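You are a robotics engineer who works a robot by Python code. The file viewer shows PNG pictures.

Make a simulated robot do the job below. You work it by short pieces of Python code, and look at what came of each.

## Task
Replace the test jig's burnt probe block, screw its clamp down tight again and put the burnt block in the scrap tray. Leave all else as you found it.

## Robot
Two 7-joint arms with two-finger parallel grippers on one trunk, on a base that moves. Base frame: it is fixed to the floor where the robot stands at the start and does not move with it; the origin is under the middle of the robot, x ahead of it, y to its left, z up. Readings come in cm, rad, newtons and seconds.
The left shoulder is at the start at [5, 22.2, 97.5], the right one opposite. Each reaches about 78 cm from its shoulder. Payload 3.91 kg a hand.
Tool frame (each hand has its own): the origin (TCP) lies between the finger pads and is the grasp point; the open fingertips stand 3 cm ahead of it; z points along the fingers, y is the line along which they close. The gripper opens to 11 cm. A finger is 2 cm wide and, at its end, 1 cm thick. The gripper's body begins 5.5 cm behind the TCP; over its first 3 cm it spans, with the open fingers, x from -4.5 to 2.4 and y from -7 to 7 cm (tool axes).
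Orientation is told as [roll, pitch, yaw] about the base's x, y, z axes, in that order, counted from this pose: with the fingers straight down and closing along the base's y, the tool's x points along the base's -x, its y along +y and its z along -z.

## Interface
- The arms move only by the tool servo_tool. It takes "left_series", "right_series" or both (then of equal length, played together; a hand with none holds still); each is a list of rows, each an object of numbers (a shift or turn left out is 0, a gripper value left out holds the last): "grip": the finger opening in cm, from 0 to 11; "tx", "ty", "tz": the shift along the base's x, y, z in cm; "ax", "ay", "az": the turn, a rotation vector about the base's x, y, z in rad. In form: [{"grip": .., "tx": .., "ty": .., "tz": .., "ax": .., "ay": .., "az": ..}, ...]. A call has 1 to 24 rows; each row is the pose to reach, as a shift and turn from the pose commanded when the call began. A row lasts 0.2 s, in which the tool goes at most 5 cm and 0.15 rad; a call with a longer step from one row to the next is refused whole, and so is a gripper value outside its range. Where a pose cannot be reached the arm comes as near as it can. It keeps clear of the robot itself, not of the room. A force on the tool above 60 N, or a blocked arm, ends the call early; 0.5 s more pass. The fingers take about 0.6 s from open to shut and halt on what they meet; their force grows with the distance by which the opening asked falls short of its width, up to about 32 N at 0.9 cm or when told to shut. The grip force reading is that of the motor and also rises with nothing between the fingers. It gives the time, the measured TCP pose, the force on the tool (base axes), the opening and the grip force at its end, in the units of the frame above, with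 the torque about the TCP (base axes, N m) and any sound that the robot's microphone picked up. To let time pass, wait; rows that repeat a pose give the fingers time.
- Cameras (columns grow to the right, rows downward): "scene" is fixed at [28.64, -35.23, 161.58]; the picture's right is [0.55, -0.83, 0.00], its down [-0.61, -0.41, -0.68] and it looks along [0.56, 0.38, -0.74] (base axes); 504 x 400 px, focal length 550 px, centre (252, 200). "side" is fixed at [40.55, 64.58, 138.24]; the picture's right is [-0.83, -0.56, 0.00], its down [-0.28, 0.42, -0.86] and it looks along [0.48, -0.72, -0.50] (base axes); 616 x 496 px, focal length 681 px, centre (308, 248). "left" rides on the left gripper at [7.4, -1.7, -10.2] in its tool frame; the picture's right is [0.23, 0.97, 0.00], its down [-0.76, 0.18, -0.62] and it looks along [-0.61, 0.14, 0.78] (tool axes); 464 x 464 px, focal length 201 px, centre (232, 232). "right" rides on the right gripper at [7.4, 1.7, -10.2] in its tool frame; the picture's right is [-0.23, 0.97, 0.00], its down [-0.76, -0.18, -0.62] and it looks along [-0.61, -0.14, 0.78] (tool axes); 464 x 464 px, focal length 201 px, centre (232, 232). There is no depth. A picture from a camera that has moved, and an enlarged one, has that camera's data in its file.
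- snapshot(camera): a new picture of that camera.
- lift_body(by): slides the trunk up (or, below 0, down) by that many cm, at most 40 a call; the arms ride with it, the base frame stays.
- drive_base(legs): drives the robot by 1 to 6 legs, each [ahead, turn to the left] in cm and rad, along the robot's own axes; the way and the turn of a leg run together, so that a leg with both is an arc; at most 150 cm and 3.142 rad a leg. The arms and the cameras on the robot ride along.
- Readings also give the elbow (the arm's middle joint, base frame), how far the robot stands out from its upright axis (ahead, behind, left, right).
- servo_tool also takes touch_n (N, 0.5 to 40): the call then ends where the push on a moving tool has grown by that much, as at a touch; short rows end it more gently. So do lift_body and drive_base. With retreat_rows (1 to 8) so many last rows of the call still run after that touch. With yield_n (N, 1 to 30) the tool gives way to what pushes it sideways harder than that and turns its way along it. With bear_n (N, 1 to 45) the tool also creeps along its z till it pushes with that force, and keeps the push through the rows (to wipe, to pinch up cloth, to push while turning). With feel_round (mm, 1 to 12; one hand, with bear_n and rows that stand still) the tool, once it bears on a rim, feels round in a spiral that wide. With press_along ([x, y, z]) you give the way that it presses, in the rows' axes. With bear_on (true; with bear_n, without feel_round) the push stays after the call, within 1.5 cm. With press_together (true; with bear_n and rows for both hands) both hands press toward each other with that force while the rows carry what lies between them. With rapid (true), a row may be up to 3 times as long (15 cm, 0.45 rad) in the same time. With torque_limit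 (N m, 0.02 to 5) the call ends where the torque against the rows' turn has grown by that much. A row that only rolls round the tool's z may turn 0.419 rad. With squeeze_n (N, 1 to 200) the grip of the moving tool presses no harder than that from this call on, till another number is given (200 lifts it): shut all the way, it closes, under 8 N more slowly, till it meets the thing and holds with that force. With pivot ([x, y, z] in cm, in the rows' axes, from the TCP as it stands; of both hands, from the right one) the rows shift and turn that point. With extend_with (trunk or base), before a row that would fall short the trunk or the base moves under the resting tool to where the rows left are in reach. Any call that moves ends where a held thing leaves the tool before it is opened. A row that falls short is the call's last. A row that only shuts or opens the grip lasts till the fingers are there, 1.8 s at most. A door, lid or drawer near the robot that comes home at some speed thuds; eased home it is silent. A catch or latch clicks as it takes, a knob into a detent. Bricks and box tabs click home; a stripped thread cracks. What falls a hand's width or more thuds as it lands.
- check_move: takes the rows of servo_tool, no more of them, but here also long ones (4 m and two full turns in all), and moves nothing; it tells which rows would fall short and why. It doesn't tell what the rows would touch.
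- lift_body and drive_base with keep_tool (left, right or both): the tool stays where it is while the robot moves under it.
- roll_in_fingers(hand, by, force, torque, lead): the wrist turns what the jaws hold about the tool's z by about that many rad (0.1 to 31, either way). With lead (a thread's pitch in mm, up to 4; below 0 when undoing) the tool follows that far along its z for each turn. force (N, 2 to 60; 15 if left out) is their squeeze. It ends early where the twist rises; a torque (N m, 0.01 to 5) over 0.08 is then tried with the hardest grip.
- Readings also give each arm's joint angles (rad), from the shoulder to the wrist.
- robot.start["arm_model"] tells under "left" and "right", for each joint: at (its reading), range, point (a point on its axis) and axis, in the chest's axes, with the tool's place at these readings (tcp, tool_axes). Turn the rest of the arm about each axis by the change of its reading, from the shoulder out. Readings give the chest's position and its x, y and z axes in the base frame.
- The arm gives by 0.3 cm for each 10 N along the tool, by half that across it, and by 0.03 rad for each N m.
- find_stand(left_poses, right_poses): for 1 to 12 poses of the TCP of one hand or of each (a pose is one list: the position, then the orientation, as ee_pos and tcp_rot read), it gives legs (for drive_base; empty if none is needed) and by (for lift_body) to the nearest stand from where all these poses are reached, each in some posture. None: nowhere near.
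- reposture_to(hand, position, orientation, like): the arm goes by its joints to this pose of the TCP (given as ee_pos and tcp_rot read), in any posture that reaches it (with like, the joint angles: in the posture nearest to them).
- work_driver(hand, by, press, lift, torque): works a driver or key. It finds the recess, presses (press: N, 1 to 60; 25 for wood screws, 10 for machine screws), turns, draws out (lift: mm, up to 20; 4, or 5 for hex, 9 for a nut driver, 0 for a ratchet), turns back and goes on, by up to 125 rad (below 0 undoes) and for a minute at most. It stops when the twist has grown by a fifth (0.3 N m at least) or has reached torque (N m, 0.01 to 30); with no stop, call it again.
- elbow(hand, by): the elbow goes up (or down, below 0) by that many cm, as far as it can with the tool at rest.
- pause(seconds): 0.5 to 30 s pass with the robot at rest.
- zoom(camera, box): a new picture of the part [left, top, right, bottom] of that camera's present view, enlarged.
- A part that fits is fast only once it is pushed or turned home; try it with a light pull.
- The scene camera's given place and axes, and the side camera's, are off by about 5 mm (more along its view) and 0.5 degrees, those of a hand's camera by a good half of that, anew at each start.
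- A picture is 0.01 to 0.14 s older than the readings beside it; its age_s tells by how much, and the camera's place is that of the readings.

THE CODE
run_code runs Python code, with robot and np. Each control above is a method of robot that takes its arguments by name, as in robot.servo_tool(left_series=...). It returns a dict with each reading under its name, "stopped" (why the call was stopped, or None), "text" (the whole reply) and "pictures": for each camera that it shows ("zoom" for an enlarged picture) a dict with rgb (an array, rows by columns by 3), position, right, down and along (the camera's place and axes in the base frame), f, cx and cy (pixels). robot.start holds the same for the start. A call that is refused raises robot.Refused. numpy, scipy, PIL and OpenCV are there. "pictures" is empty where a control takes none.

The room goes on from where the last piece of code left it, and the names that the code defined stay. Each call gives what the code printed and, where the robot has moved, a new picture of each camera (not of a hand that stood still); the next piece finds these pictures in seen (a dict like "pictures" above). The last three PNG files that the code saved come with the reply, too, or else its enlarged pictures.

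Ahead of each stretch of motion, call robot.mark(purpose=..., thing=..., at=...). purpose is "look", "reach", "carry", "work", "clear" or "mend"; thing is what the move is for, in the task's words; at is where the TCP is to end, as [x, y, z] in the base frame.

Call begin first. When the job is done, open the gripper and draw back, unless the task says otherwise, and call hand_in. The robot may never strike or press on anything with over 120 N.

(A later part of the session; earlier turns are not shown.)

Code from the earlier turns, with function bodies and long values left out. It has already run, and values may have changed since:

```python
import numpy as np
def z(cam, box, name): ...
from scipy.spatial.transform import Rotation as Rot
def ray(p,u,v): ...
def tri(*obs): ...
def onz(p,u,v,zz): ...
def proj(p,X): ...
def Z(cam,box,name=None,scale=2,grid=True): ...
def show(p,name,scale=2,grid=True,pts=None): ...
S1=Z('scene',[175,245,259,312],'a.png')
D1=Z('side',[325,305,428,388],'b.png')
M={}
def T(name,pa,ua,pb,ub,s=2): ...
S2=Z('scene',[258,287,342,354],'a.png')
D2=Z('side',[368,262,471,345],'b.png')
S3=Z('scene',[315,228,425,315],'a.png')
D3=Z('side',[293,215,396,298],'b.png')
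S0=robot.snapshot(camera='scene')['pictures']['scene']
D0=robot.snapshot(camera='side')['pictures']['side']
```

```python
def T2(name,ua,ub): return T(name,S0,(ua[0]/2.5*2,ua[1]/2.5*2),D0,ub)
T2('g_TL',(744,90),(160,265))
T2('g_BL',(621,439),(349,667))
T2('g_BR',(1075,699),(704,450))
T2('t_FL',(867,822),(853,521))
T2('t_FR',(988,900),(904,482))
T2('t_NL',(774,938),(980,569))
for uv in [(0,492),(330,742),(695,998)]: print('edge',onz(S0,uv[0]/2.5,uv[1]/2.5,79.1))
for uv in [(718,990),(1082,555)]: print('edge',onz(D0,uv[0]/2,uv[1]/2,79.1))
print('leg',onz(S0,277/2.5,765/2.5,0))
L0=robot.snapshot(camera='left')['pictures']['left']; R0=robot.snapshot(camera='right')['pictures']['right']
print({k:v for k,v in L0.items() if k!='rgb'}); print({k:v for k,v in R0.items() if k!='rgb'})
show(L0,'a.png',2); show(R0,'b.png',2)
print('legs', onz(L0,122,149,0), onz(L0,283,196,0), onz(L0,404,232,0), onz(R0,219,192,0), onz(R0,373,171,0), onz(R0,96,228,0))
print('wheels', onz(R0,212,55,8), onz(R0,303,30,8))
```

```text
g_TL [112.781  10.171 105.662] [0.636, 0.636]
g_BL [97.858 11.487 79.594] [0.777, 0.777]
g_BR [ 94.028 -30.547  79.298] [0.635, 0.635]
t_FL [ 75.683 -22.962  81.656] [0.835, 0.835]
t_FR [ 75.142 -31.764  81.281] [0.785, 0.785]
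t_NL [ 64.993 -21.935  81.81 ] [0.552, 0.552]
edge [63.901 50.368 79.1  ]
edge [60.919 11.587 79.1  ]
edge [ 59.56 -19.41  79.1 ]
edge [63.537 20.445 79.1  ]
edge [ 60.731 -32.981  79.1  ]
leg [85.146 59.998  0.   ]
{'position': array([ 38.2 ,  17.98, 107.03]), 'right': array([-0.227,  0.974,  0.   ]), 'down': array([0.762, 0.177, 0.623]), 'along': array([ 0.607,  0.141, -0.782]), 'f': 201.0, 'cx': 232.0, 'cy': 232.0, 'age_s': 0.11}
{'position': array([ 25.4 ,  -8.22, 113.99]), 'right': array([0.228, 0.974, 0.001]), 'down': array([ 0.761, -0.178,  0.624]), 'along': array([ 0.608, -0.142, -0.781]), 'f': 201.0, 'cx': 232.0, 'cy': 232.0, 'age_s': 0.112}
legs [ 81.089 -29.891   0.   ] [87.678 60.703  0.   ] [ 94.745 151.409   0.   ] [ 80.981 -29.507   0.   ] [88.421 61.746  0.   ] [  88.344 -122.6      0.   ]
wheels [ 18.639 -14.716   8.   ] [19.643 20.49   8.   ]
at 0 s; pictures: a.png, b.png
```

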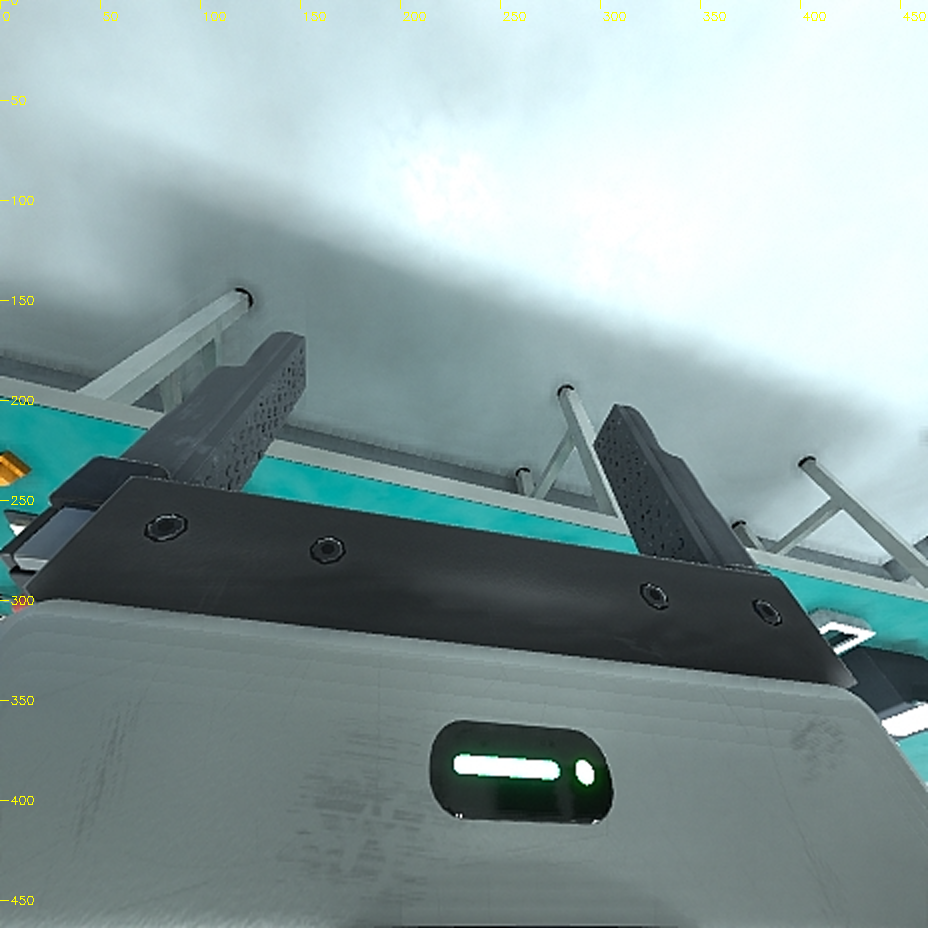

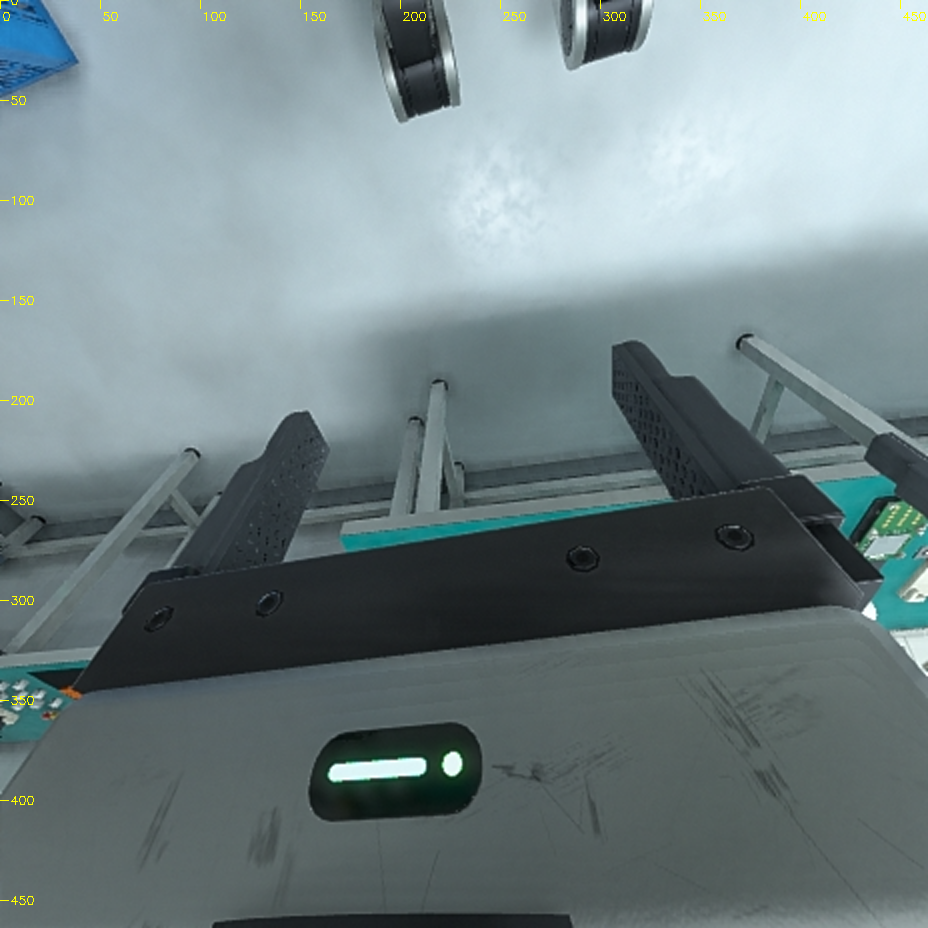

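```python
from scipy.optimize import least_squares
AM=robot.start['arm_model']
RD=np.diag([-1.,1.,-1.])
def Rof(rpy): return Rot.from_euler('xyz',rpy).as_matrix()@RD
def rpyof(R): return Rot.from_matrix(R@RD).as_euler('xyz')
def Rz(a): return Rot.from_rotvec([0,0,a]).as_matrix()
def RV(v): return Rot.from_rotvec(np.array(v,float)).as_matrix()
def fk(hand,q,chest=(0,0,0),CR=np.eye(3),pts=False):
    m=AM[hand]; R=np.eye(3); t=np.zeros(3); P=[]
    for i in range(7):
        a=np.array(m['axis'][i]); a=a/np.linalg.norm(a); p=np.array(m['point'][i])
        P.append(CR@(R@p+t)+chest)
        Ri=RV(a*(q[i]-m['at'][i])); ti=p-Ri@p
        t=R@ti+t; R=R@Ri
    pos=CR@(R@np.array(m['tcp'])+t)+chest; Rt=CR@R@np.array(m['tool_axes']).T
    return (pos,Rt,P) if pts else (pos,Rt)
def ik(hand,pos,R,chest,q0,wmid=0.0,wq=0.02):
    rg=np.array(AM[hand]['range']); mid=rg.mean(1); half=(rg[:,1]-rg[:,0])/2
    q0=np.clip(q0,rg[:,0]+1e-3,rg[:,1]-1e-3)
    def f(q):
        p,Rt=fk(hand,q,chest)
        return np.r_[(p-pos),30*Rot.from_matrix(Rt@R.T).as_rotvec(),wq*(q-q0),wmid*((q-mid)/half)**3]
    s=least_squares(f,q0,bounds=(rg[:,0],rg[:,1]))
    return s.x,np.linalg.norm(s.fun[:6]),np.min(np.minimum(s.x-rg[:,0],rg[:,1]-s.x))
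st=robot.start
for h in ['left','right']:
    print(fk(h,st[h+'_joint angles'],np.array(st['chest position']))[0],st[h+'_ee_pos'])
def chain(hand,poses,chest,q0,n=8):
    q=np.array(q0); p0,R0_=fk(hand,q,chest)
    for name,p,R in poses:
        p=np.array(p,float); rv=Rot.from_matrix(R@R0_.T).as_rotvec(); mm=9;ee=0
        for k in range(1,n+1):
            q,e,m=ik(hand,p0+(p-p0)*k/n,RV(rv*k/n)@R0_,chest,q,wmid=0.1,wq=0.2); mm=min(mm,m); ee=max(ee,e)
        print('  ',hand,name,q.round(2),'err %.2f margin %.2f'%(ee,m),'elbow',fk(hand,q,chest,pts=True)[2][3].round(0))
        p0,R0_=p,R
dyaw=-0.14
for cx,cz in [(32,112),(33,116)]:
  chest=np.array([cx,0,cz]); print(chest)
  for sg in [1,-1]:
    Rg=Rof([0,0,sg*np.pi/2+dyaw]); Rh=RV([np.pi/2,0,0])@Rof([0,0,sg*np.pi/2])
    print(' sg',sg)
    chain('right',[('grip',[89,-19,82.3],Rg),('up',[86,-19,92],Rg),('hand',[74,0,99],Rh),('back',[72,-15,100],Rh),('screw',[72,4,85],Rof([0,0,np.pi/2*sg])),('screw0',[72,4,85],Rof([0,0,0])),('rest',[76,-14,83],Rof([0,0,0]))],chest,st['right_joint angles'])
  chain('left',[('hand',[74,0,104],Rof([0,0,0])),('above',[74,0,113],Rof([0,0,0])),('screwR',[71.5,-2.8,99],Rof([0,0,0])),('park',[68,24,103],Rof([0,0,0]))],chest,st['left_joint angles'])
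```

```text
[45.388 19.716 96.702] [45.47, 19.6, 96.67]
[ 32.503 -10.069 103.871] [32.72, -9.96, 103.98]
[ 32   0 112]
 sg 1
   right grip [ 1.9   0.34 -2.57  1.67 -1.75  0.63 -3.  ] err 13.08 margin 0.00 elbow [ 64. -31. 120.]
   right up [ 2.16  0.37 -2.57  1.89 -1.62  0.71 -3.  ] err 13.76 margin 0.00 elbow [ 61. -32. 126.]
   right hand [ 1.62  0.73 -2.07  1.81 -2.51 -0.66 -2.4 ] err 13.11 margin 0.35 elbow [ 60. -41. 112.]
   right back [ 1.76  1.13 -2.23  1.83 -2.83 -0.98 -2.17] err 0.00 margin 0.04 elbow [ 51. -49. 113.]
   right screw [ 2.52 -0.4  -2.57  1.95 -2.86 -0.31 -1.15] err 10.27 margin 0.00 elbow [ 54. -10. 133.]
   right screw0 [ 2.52 -0.4  -2.57  1.95 -2.86 -0.31  0.42] err 10.27 margin 0.00 elbow [ 54. -10. 133.]
   right rest [ 2.74 -0.4  -2.57  2.33 -2.86 -0.09  0.42] err 19.90 margin 0.00 elbow [ 49. -10. 136.]
 sg -1
   right grip [ 1.47  0.42 -1.8   1.01 -1.5   1.3  -0.84] err 0.00 margin 0.71 elbow [ 65. -33. 109.]
   right up [ 1.65  0.56 -1.73  1.3  -1.48  1.47 -0.71] err 0.00 margin 0.54 elbow [ 63. -36. 114.]
   right hand [ 0.81  0.71 -1.02  1.81 -0.69  0.68 -1.38] err 0.00 margin 0.70 elbow [ 55. -40.  97.]
   right back [ 0.6   1.09 -0.75  1.83 -0.41  1.   -1.55] err 0.00 margin 0.68 elbow [ 47. -48. 100.]
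   right screw [ 1.4   0.13 -1.63  1.56 -1.74  1.48 -0.13] err 0.00 margin 0.52 elbow [ 66. -24. 107.]
   right screw0 [ 1.5   0.12 -1.75  1.56 -1.64  1.38 -1.69] err 0.00 margin 0.52 elbow [ 67. -24. 109.]
   right rest [ 1.5   0.63 -1.81  1.73 -1.67  1.31 -2.02] err 0.00 margin 0.70 elbow [ 62. -38. 110.]
   left hand [ 1.89  0.24 -1.61  1.56  1.88 -1.61  1.32] err 0.00 margin 0.39 elbow [ 65.  27. 121.]
   left above [ 2.09  0.19 -1.61  1.39  2.06 -1.72  1.22] err 0.00 margin 0.28 elbow [ 63.  26. 127.]
   left screwR [ 1.89  0.17 -1.74  1.63  1.88 -1.44  1.42] err 0.00 margin 0.56 elbow [ 65.  25. 121.]
   left park [ 2.03  1.07 -1.74  2.1   1.87 -1.66  1.02] err 0.00 margin 0.34 elbow [ 51.  47. 119.]
[ 33   0 116]
 sg 1
   right grip [ 1.81  0.33 -2.57  1.63 -1.79  0.61 -3.  ] err 12.00 margin 0.00 elbow [ 66. -31. 121.]
   right up [ 2.07  0.38 -2.57  1.86 -1.67  0.69 -3.  ] err 12.29 margin 0.00 elbow [ 63. -32. 128.]
   right hand [ 1.5   0.72 -2.06  1.78 -2.53 -0.67 -2.48] err 11.63 margin 0.33 elbow [ 61. -41. 113.]
   right back [ 1.63  1.12 -2.21  1.81 -2.83 -0.99 -2.27] err 0.00 margin 0.04 elbow [ 52. -48. 116.]
   right screw [ 1.7   0.01 -2.12  1.68 -1.57  1.01 -3.  ] err 3.49 margin 0.00 elbow [ 68. -21. 119.]
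   right screw0 [ 1.49  0.09 -1.87  1.55 -1.65  1.26 -1.66] err 0.41 margin 0.50 elbow [ 68. -23. 113.]
   right rest [ 1.45  0.61 -1.87  1.72 -1.73  1.22 -1.99] err 0.00 margin 0.69 elbow [ 63. -38. 112.]
 sg -1
   right grip [ 1.39  0.43 -1.79  1.01 -1.55  1.24 -0.83] err 0.00 margin 0.77 elbow [ 65. -33. 111.]
   right up [ 1.56  0.59 -1.72  1.34 -1.54  1.42 -0.68] err 0.00 margin 0.59 elbow [ 64. -37. 115.]
   right hand [ 0.7   0.69 -0.99  1.78 -0.71  0.7  -1.47] err 0.00 margin 0.73 elbow [ 54. -40.  98.]
   right back [ 0.48  1.06 -0.73  1.81 -0.45  1.02 -1.64] err 0.00 margin 0.71 elbow [ 47. -47. 103.]
   right screw [ 1.27  0.13 -1.62  1.55 -1.87  1.48 -0.13] err 0.00 margin 0.52 elbow [ 66. -24. 107.]
   right screw0 [ 1.4   0.12 -1.77  1.55 -1.74  1.35 -1.67] err 0.00 margin 0.52 elbow [ 67. -24. 111.]
   right rest [ 1.4   0.62 -1.82  1.72 -1.76  1.25 -2.  ] err 0.00 margin 0.75 elbow [ 63. -38. 111.]
   left hand [ 1.81  0.26 -1.63  1.64  1.81 -1.56  1.37] err 0.00 margin 0.45 elbow [ 66.  28. 123.]
   left above [ 2.02  0.23 -1.61  1.52  2.   -1.66  1.3 ] err 0.00 margin 0.35 elbow [ 65.  27. 129.]
   left screwR [ 1.81  0.17 -1.76  1.69  1.79 -1.4   1.48] err 0.00 margin 0.57 elbow [ 67.  25. 123.]
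   left park [ 1.93  1.11 -1.76  2.18  1.78 -1.59  1.05] err 0.00 margin 0.33 elbow [ 52.  48. 121.]
at 0 s; pictures: none, as the robot has not moved
```

```python
tip=np.array([87.306,-31.206,79.45]); ringc=np.array([89.9,-12.5,80.75])
ax=(ringc-tip); ax/=np.linalg.norm(ax); e1=np.cross(ax,[0,0,1]); e1/=np.linalg.norm(e1); e2=np.cross(e1,ax)
print(ax,e1,e2)
# shift each fixed camera so both rays meet at the mid point (provisional)
def shifted(p,off):
    q=dict(p); q['position']=np.array(p['position'])+off; return q
x,oa,ob=M['d_hole']
def offs(x,o):
    c,d=ray(*o); return (np.eye(3)-np.outer(d,d))@(x-c)
offS=offs(x,oa); offD=offs(x,ob); print(offS,offD)
S3s=shifted(S3,offS); D3s=shifted(D3,offD)
def onplane(p,u,v,P,n):
    o,d=ray(p,u,v); return o+d*((P-o)@n)/(d@n)
ringD=[(218,528),(250,529),(280,540),(310,562),(332,590),(346,625),(353,660),(355,700),(350,730)]
ringS=[(198,97),(184,98),(160,120),(140,143),(120,172),(105,200),(99,225)]
for s in [18.8,19.0,19.2,19.4]:
    P=tip+ax*s
    print(s)
    print(' D',[tuple(np.round([(onplane(D3s,u/2,v/2,P,ax)-P)@e1,(onplane(D3s,u/2,v/2,P,ax)-P)@e2],2).tolist()) for u,v in ringD])
    print(' S',[tuple(np.round([(onplane(S3s,u/2,v/2,P,ax)-P)@e1,(onplane(S3s,u/2,v/2,P,ax)-P)@e2],2).tolist()) for u,v in ringS])
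h=M['d_hole'][0]-tip; print('hole',h@ax,h@e1,h@e2)
# silhouette widths
im=S3['rgb'].astype(float); mask=(im[...,0]>0.55*im[...,1])
from scipy.ndimage import map_coordinates
o=np.array(S3s['position'])
for s in np.arange(9,21.1,0.5):
    P=tip+ax*s; n=np.cross(ax,P-o); n/=np.linalg.norm(n)
    ts=np.arange(-2.5,2.5,0.02); uv=np.array([proj(S3s,P+n*t) for t in ts])
    mk=map_coordinates(mask.astype(float),[uv[:,1],uv[:,0]],order=1)>0.5
    if mk.any(): print(s, round(ts[mk].min(),2), round(ts[mk].max(),2), round(ts[mk].max()-ts[mk].min(),2))
p=Z('scene',[318,230,381,280],'a.png')
p=Z('side',[298,235,360,285],'b.png')
```

```text
[0.137 0.988 0.069] [ 0.991 -0.137  0.   ] [-0.009 -0.068  0.998]
[0.56  0.047 0.443] [-0.56  -0.047 -0.443]
18.8
 D [(1.28, 1.08), (0.73, 1.28), (0.21, 1.32), (-0.33, 1.2), (-0.73, 0.93), (-1.0, 0.52), (-1.16, 0.05), (-1.23, -0.52), (-1.18, -1.0)]
 S [(1.12, 1.47), (0.46, 2.09), (-0.38, 2.18), (-1.02, 2.04), (-1.58, 1.61), (-1.92, 0.99), (-1.88, 0.08)]
19.0
 D [(1.12, 1.22), (0.56, 1.42), (0.04, 1.45), (-0.49, 1.33), (-0.89, 1.07), (-1.16, 0.66), (-1.32, 0.19), (-1.39, -0.38), (-1.34, -0.86)]
 S [(1.59, 0.81), (0.92, 1.44), (0.07, 1.53), (-0.57, 1.39), (-1.13, 0.96), (-1.48, 0.33), (-1.44, -0.59)]
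19.2
 D [(0.95, 1.35), (0.4, 1.55), (-0.12, 1.59), (-0.65, 1.47), (-1.05, 1.21), (-1.32, 0.8), (-1.48, 0.34), (-1.55, -0.24), (-1.5, -0.71)]
 S [(2.05, 0.16), (1.38, 0.79), (0.52, 0.89), (-0.12, 0.74), (-0.69, 0.31), (-1.04, -0.32), (-1.0, -1.25)]
19.4
 D [(0.78, 1.49), (0.23, 1.69), (-0.29, 1.73), (-0.82, 1.61), (-1.21, 1.35), (-1.48, 0.94), (-1.64, 0.48), (-1.71, -0.09), (-1.66, -0.57)]
 S [(2.52, -0.49), (1.84, 0.14), (0.98, 0.24), (0.32, 0.09), (-0.25, -0.35), (-0.6, -0.98), (-0.56, -1.92)]
hole 19.31166856405764 0.5155365238570685 1.3404890185221794
9.0 -0.38 0.12 0.5
9.5 -0.36 0.14 0.5
10.0 -0.4 0.12 0.52
10.5 -1.22 1.06 2.28
11.0 -1.48 1.32 2.8
11.5 -1.44 1.34 2.78
12.0 -1.38 1.24 2.62
12.5 -1.38 1.24 2.62
13.0 -1.42 1.26 2.68
13.5 -1.5 1.3 2.8
14.0 -1.62 1.42 3.04
14.5 -1.72 1.5 3.22
15.0 -1.74 1.54 3.28
15.5 -1.78 1.58 3.36
16.0 -1.76 1.58 3.34
16.5 -1.8 1.58 3.38
17.0 -1.78 1.58 3.36
17.5 -1.82 1.56 3.38
18.0 -1.8 1.6 3.4
18.5 -1.8 1.58 3.38
19.0 -1.82 1.58 3.4
19.5 -1.82 1.62 3.44
20.0 -1.76 1.54 3.3
20.5 -1.34 1.06 2.4
at 0 s; pictures: a.png, b.png
```

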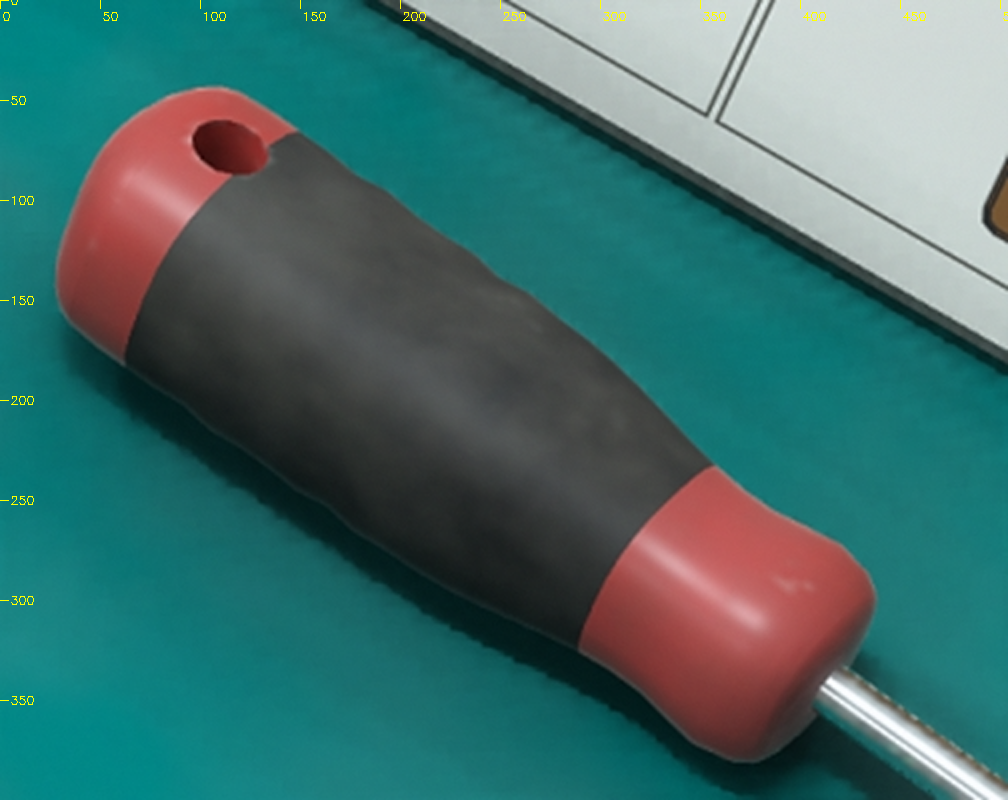

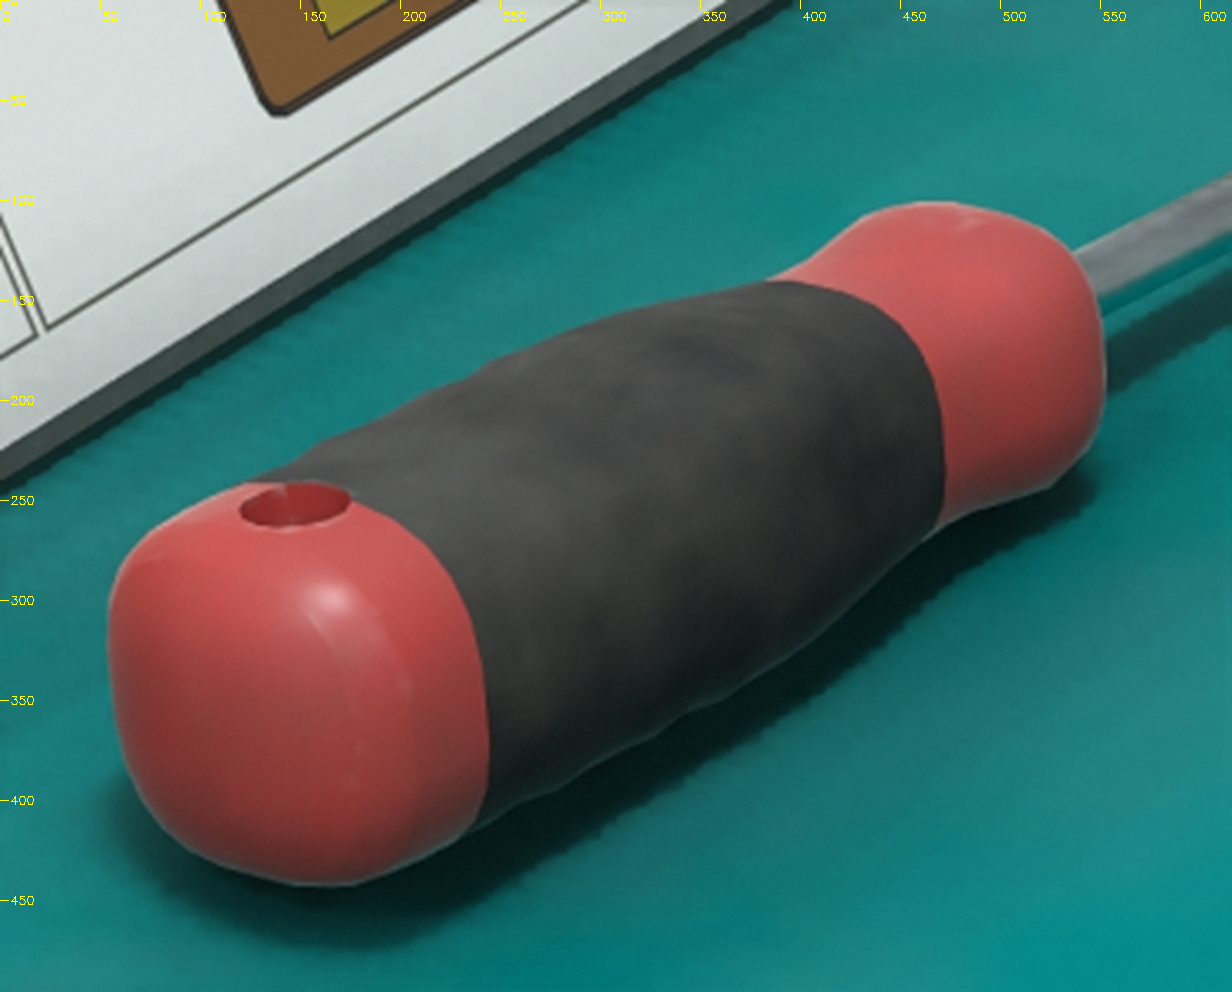

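```python
last=dict(robot.start)
def upd(r,quiet=False):
    global last
    for k,v in r.items():
        if k!='pictures': last[k]=v
    if not quiet: print(r['text'])
    return r
def pose(h): return np.array(last[h+'_ee_pos'],float), Rof(last[h+'_tcp_rot'])
print(robot.find_stand(right_poses=[[89,-19.1,82.5,0,0,-1.71],[72,4.2,85,0,0,0]],left_poses=[[71.5,-2.8,99,0,0,0]])['text'])
robot.mark(purpose='reach',thing='screwdriver',at=[62.7,-10,119])
r=upd(robot.lift_body(by=15),True)
r=upd(robot.drive_base(legs=[[31,0]]))
```

```text
legs: [[0.0, -0.197], [38.24, 0.0], [0.0, 0.197]]
by: 0.0
clock: 4.8
left_ee_pos: [75.97, 19.48, 111.69]
left_tcp_rot: [0.002, -0.001, -0.005]
left_wrist_force: [0.0, -0.1, 0.1]
left_torque: [0.05, -0.01, -0.03]
left_finger_gap: 10.97
left_finger_force: 0.0
left_joint angles: [1.78, 0.681, -1.262, 1.559, 1.745, -2.009, 0.942]
left_elbow: [59.17, 39.43, 118.34]
right_ee_pos: [62.95, -10.23, 118.86]
right_tcp_rot: [-0.001, -0.001, -0.004]
right_wrist_force: [0.0, 0.0, 1.2]
right_torque: [0.05, 0.02, 0.0]
right_finger_gap: 10.99
right_finger_force: 0.1
right_joint angles: [2.012, 0.522, -1.199, 1.808, -1.007, 2.011, -1.651]
right_elbow: [59.05, -35.38, 124.6]
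trunk travel left (down, up): [-36.8, 11.5]
robot x, y, heading: [30.19, -0.34, -0.004]
stands out: [50.3, 29.3, 46.5, 42.0]
chest position: [30.31, 0.01, 112.62]
chest axes: [[1.0, -0.0032, -0.0002], [0.0032, 1.0, 0.0], [0.0002, 0.0, 1.0]]
at 5 s; pictures: scene, right, left, side
```

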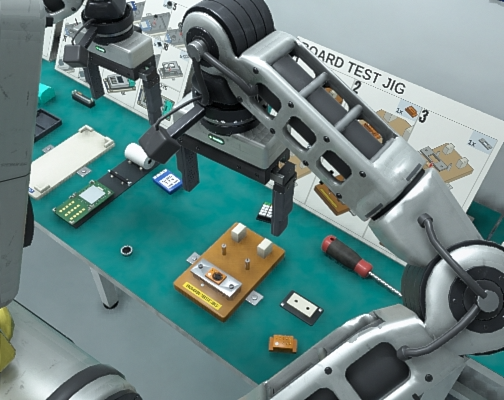

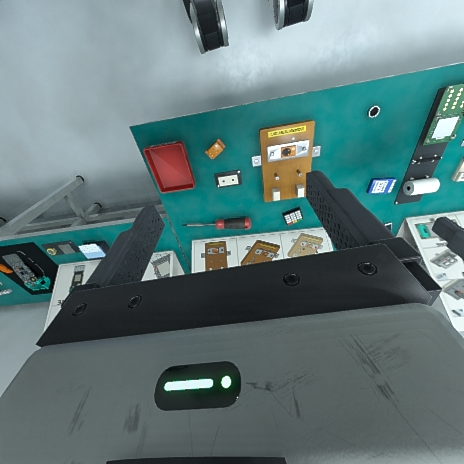

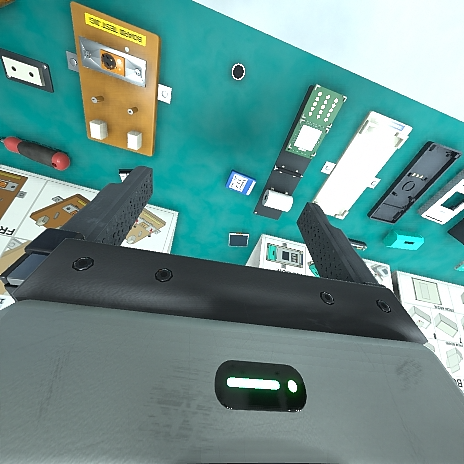

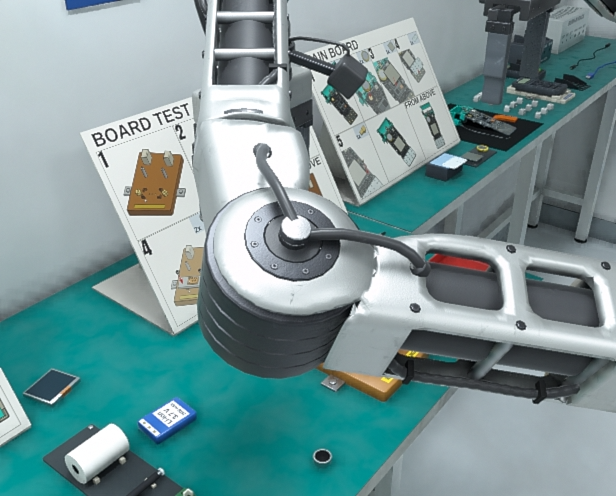

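```python
def ZP(cam,X,half=39,name=None,scale=2,pts=None,full=None):
    p=full if full is not None else robot.snapshot(camera=cam)['pictures'][cam]
    u,v=proj(p,X); H,W=p['rgb'].shape[:2]
    hw=half*W/min(H,W) if cam in('scene','side') else half
    u=min(max(u,hw),W-hw); v=min(max(v,half),H-half)
    q=robot.zoom(camera=cam,box=[int(round(u-hw)),int(round(v-half)),int(round(u-hw))+int(2*hw),int(round(v-half))+int(2*half)])['pictures']['zoom']
    q['cam']=cam
    if name: show(q,name,scale,True,pts)
    return q
LM=['dotjig','dotblock','nb_dot','holeL','holeR','lab1','lab2','lab3','lab4','screwL','screwR','d_tip','d_hole']
pts=[M[k][0] for k in LM]
La=ZP('left',[70.5,0.7,81.5],50,'a.png',pts=pts)
Ra=ZP('right',[70.5,0.7,81.5],39,'b.png',pts=pts)
Rb=ZP('right',[77,-17,81],55,'c.png',pts=pts)
for p in (La,Ra,Rb): print({k:v for k,v in p.items() if k!='rgb'})
print(repr(La['right'].tolist()),La['position'].tolist())
```

```text
{'position': array([ 68.61,  17.73, 122.  ]), 'right': array([-0.223,  0.975, -0.001]), 'down': array([0.763, 0.175, 0.623]), 'along': array([ 0.607,  0.138, -0.782]), 'f': 932.5, 'cx': 751.7, 'cy': 1048.6, 'age_s': 0.111, 'cam': 'left'}
{'position': array([ 55.58,  -8.44, 128.95]), 'right': array([ 0.228,  0.974, -0.002]), 'down': array([ 0.762, -0.177,  0.623]), 'along': array([ 0.606, -0.144, -0.782]), 'f': 1195.5, 'cx': -101.1, 'cy': 761.4, 'age_s': 0.113, 'cam': 'right'}
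{'position': array([ 55.58,  -8.44, 128.95]), 'right': array([ 0.228,  0.974, -0.002]), 'down': array([ 0.762, -0.177,  0.623]), 'along': array([ 0.606, -0.144, -0.782]), 'f': 847.7, 'cx': 286.8, 'cy': 430.3, 'age_s': 0.113, 'cam': 'right'}
[-0.2229, 0.9749, -0.0009] [68.61, 17.73, 122.0]
at 5 s; pictures: a.png, b.png, c.png
```

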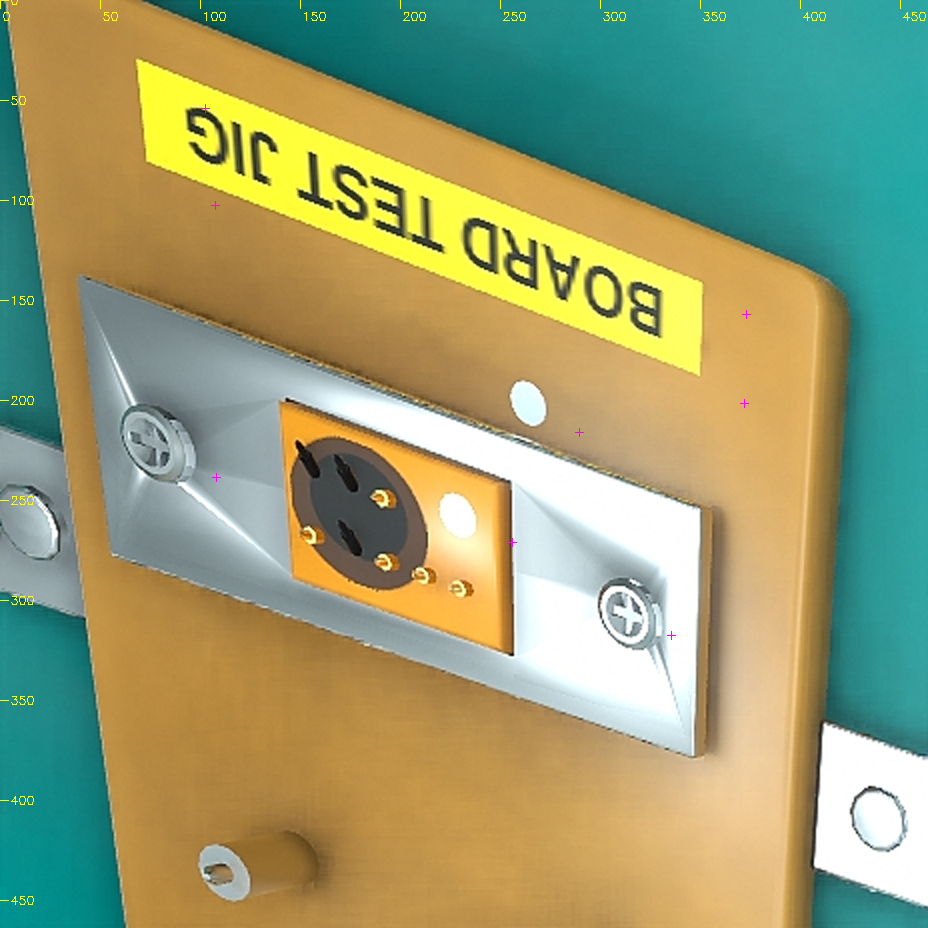

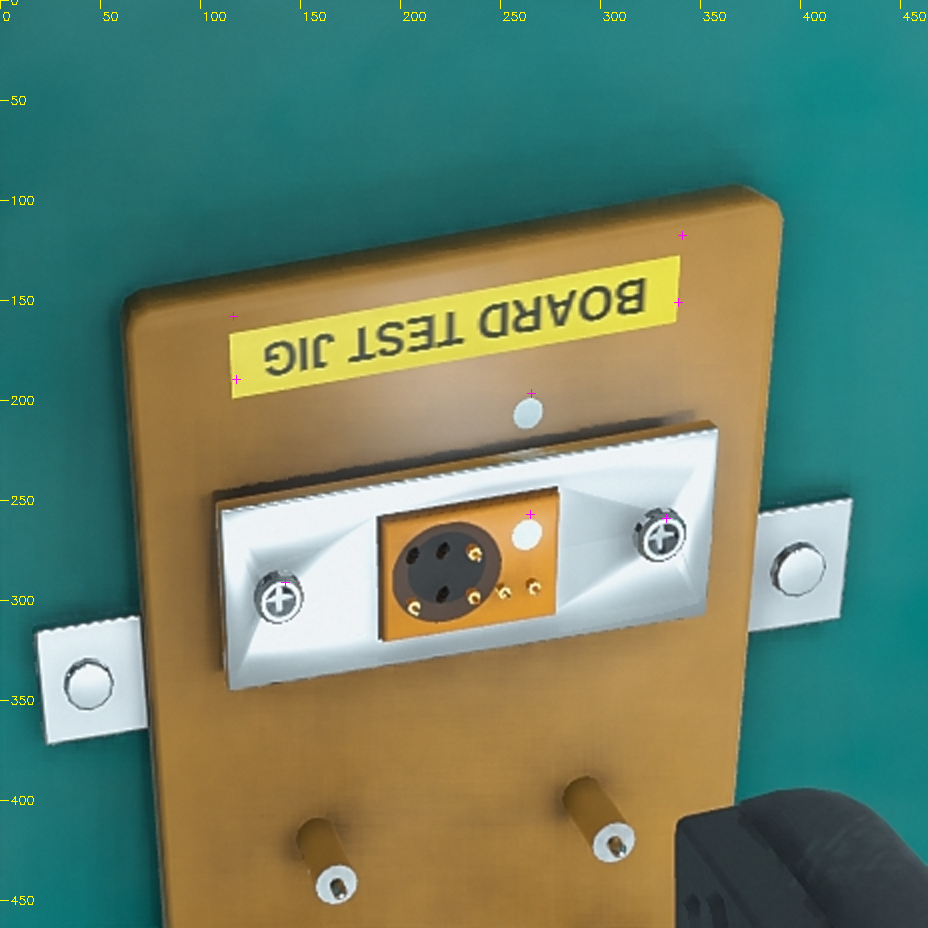

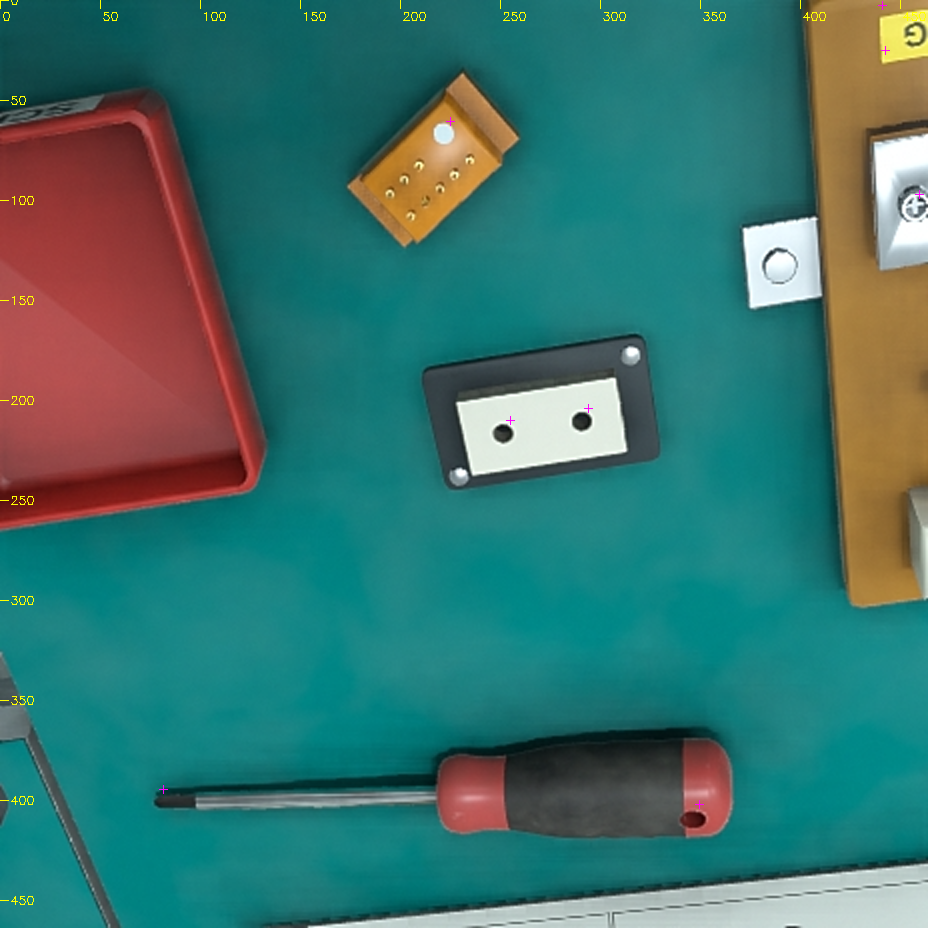

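```python
OBS=[]
def meta(p): return {k:(np.array(p[k],float) if k in('position','right','down','along') else p[k]) for k in ('position','right','down','along','f','cx','cy')}
def add(view,cam,p,d,s=2,sig=0.6):
    for k,(u,v) in d.items(): OBS.append((view,cam,meta(p),k,(u+0.5*(s!=1))/s,(v+0.5*(s!=1))/s,sig))
good=['screwL','screwR','dotblock','dotjig','cl_NL','cl_FL','cl_NR','cl_FR','lab1','lab2','lab3','lab4','pinR','holeL','holeR','h_FL','h_NL','h_NR','h_FR','nb_dot','nb_NL','nb_NR','nb_FR','nb_sFL','nb_sNL','nb_bNL','d_hole','d_tip','g_dot','g_scr','bl_NL','bl_FL','bl_FR','bl_NR','boltL']
for k in good:
    x,a,b=M[k]; sg=0.5 if ('dot' in k or 'hole' in k) else 1.0
    if k=='d_tip': sg=2
    OBS.append(('S','scene',meta(a[0]),k,a[1]+.25,a[2]+.25,sg)); OBS.append(('D','side',meta(b[0]),k,b[1]+.25,b[2]+.25,sg))
add('L1','left',La,dict(lab4=(136,58),lab3=(147,161),lab1=(703,281),lab2=(700,376),dotjig=(528,402.5),dotblock=(457.5,516),cl_NR=(78,276),cl_FR=(111,555),pinR=(224,871),screwL=(626,612),screwR=(149,440),boltL=(878,818)),sig=0.8)
add('R1','right',Ra,dict(lab4=(229.5,335),lab3=(233,398),lab1=(680,255),lab2=(676,322),dotjig=(527.5,412.5),dotblock=(526.5,534.5),cl_NR=(221,510),cl_FR=(229,690),cl_NL=(718,429),cl_FL=(706,616),pinR=(336,884),screwL=(661.5,539),screwR=(280,601),boltL=(799,570)),sig=0.8)
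add('R1','right',Rb,dict(nb_dot=(443.5,133),holeL=(581.5,421),holeR=(503,433),h_NL=(615,377),h_NR=(457,402),h_FR=(472,475),h_FL=(627,451),d_hole=(693,819),d_tip=(154,801)),sig=0.8)
PT={k:M[k][0].copy() for k in good}
CAL={c:np.zeros(6) for c in('scene','side','left','right')}; VW={}
def corr(p,cam,view=None,cal=None,vw=None):
    cal=CAL if cal is None else cal; vw=VW if vw is None else vw
    C=np.c_[p['right'],p['down'],p['along']]; e=cal[cam]
    pos=np.array(p['position'])+C@e[:3]; C=C@RV(e[3:])
    if view in vw: pos=pos+vw[view][:3]; C=RV(vw[view][3:])@C
    q=dict(p); q.update(position=pos,right=C[:,0],down=C[:,1],along=C[:,2]); return q
EXTRA=[]
def BA(sp=0.04,sr=0.001,verbose=True):
    global PT,CAL,VW
    cams=list(CAL); views=sorted({o[0] for o in OBS if o[1] in('left','right')}); names=sorted({o[3] for o in OBS})
    x0=np.r_[np.concatenate([CAL[c] for c in cams]),np.concatenate([VW.get(v,np.zeros(6)) for v in views]),np.concatenate([PT[n] for n in names])]
    ci=np.array([cams.index(o[1]) for o in OBS]); vi=np.array([views.index(o[0]) if o[0] in views else len(views) for o in OBS]); ni=np.array([names.index(o[3]) for o in OBS])
    C0=np.array([np.c_[o[2]['right'],o[2]['down'],o[2]['along']] for o in OBS]); P0=np.array([o[2]['position'] for o in OBS])
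    F=np.array([o[2]['f'] for o in OBS]); UV=np.array([[o[4]-o[2]['cx'],o[5]-o[2]['cy']] for o in OBS]); SG=np.array([o[6] for o in OBS])
    pri=np.array([[.4,.4,.8,.007,.007,.007]]*2+[[.2,.2,.3,.004,.004,.004]]*2)
    def unpack(x): return x[:24].reshape(4,6),x[24:24+6*len(views)].reshape(-1,6),x[24+6*len(views):].reshape(-1,3)
    def f(x):
        c,v,P=unpack(x); v2=np.r_[v,np.zeros((1,6))]
        pos=P0+np.einsum('nij,nj->ni',C0,c[ci,:3])+v2[vi,:3]
        C=Rot.from_rotvec(v2[:,3:]).as_matrix()[vi]@C0@Rot.from_rotvec(c[:,3:]).as_matrix()[ci]
        d=np.einsum('nji,nj->ni',C,P[ni]-pos)
        r=(F[:,None]*d[:,:2]/d[:,2:]-UV)/SG[:,None]
        g=dict(zip(names,P)); ex=[]
        for grp in (['lab1','lab2','lab3','lab4','dotjig'],['holeL','holeR','h_FL','h_NL','h_NR','h_FR']):
            zz=np.array([g[k][2] for k in grp]); ex+=list((zz-zz.mean())/0.015)
        for e in EXTRA: ex+=list(e(g,dict(zip(cams,c)),dict(zip(views,v))))
        return np.r_[r.ravel(),(c/pri).ravel(),(v/np.array([sp]*3+[sr]*3)).ravel(),ex]
    s=least_squares(f,x0,x_scale='jac',loss='soft_l1',f_scale=2.0)
    c,v,P=unpack(s.x); CAL=dict(zip(cams,c)); VW=dict(zip(views,v)); PT.update(dict(zip(names,P)))
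    r=s.fun[:2*len(OBS)].reshape(-1,2); cov=np.linalg.inv(s.jac.T@s.jac); sd=np.sqrt(np.diag(cov)); sc,sv,sP=unpack(sd)
    if verbose:
        print('rms',np.sqrt((r**2).mean()),'outliers',[(OBS[i][0],OBS[i][3],r[i].round(1).tolist()) for i in np.where(np.abs(r).max(1)>3)[0]])
        for k,a,b in zip(cams,c,sc): print(k,a[:3],a[3:]*1000,'sd',b[:3],b[3:]*1000)
        for k in views: print(k,VW[k][:3],VW[k][3:]*1000)
        for k in ['screwL','screwR','holeL','holeR','dotjig','nb_dot','nb_bNL','d_hole','d_tip']: print(k,PT[k],sP[names.index(k)])
BA()
pR,RR=pose('right'); 
F1=ZP('right',pR+RR@np.array([0,-5.5,2.5]),39,'a.png',pts=[pR+RR@np.array([x,-5.5,3]) for x in(-1,0,1)])
F2=ZP('right',pR+RR@np.array([0,5.5,2.5]),39,'b.png',pts=[pR+RR@np.array([x,5.5,3]) for x in(-1,0,1)])
F3=Z('scene',[165,150,310,245]); show(corr(F3,'scene'),'c.png',pts=[pR+RR@np.array([x,y,3]) for x in(-1,0,1) for y in(-5.5,5.5)])
```

```text
rms 0.32866363148820466 outliers []
scene [ 0.121 -0.324 -0.039] [8.357 2.424 0.697] sd [0.276 0.317 0.46 ] [3.535 2.999 2.506]
side [ 0.114 -0.12  -0.132] [2.618 5.978 0.72 ] sd [0.268 0.282 0.456] [2.805 2.883 2.827]
left [-0.023 -0.066  0.33 ] [-1.523  4.011  0.168] sd [0.169 0.163 0.246] [3.397 3.506 2.815]
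right [ 0.016 -0.027 -0.233] [-0.095  1.211  1.762] sd [0.17  0.159 0.224] [3.057 2.958 2.554]
L1 [ 0.001 -0.001 -0.006] [ 0.199 -0.05   0.132]
R1 [-0.003  0.001  0.002] [ 0.121 -0.035 -0.037]
screwL [71.993  4.101 83.392] [0.224 0.174 0.381]
screwR [71.493 -2.881 83.407] [0.224 0.183 0.381]
holeL [ 76.284 -13.02   81.15 ] [0.252 0.223 0.408]
holeR [ 76.114 -15.41   81.149] [0.253 0.233 0.409]
dotjig [69.747  2.163 81.65 ] [0.22  0.175 0.391]
nb_dot [ 67.247 -14.682  81.857] [0.222 0.223 0.397]
nb_bNL [ 66.137 -13.923  80.137] [0.223 0.221 0.409]
d_hole [ 90.208 -12.393  83.21 ] [0.32  0.232 0.407]
d_tip [ 86.931 -31.099  80.744] [0.332 0.341 0.446]
at 5 s; pictures: a.png, b.png, c.png
```

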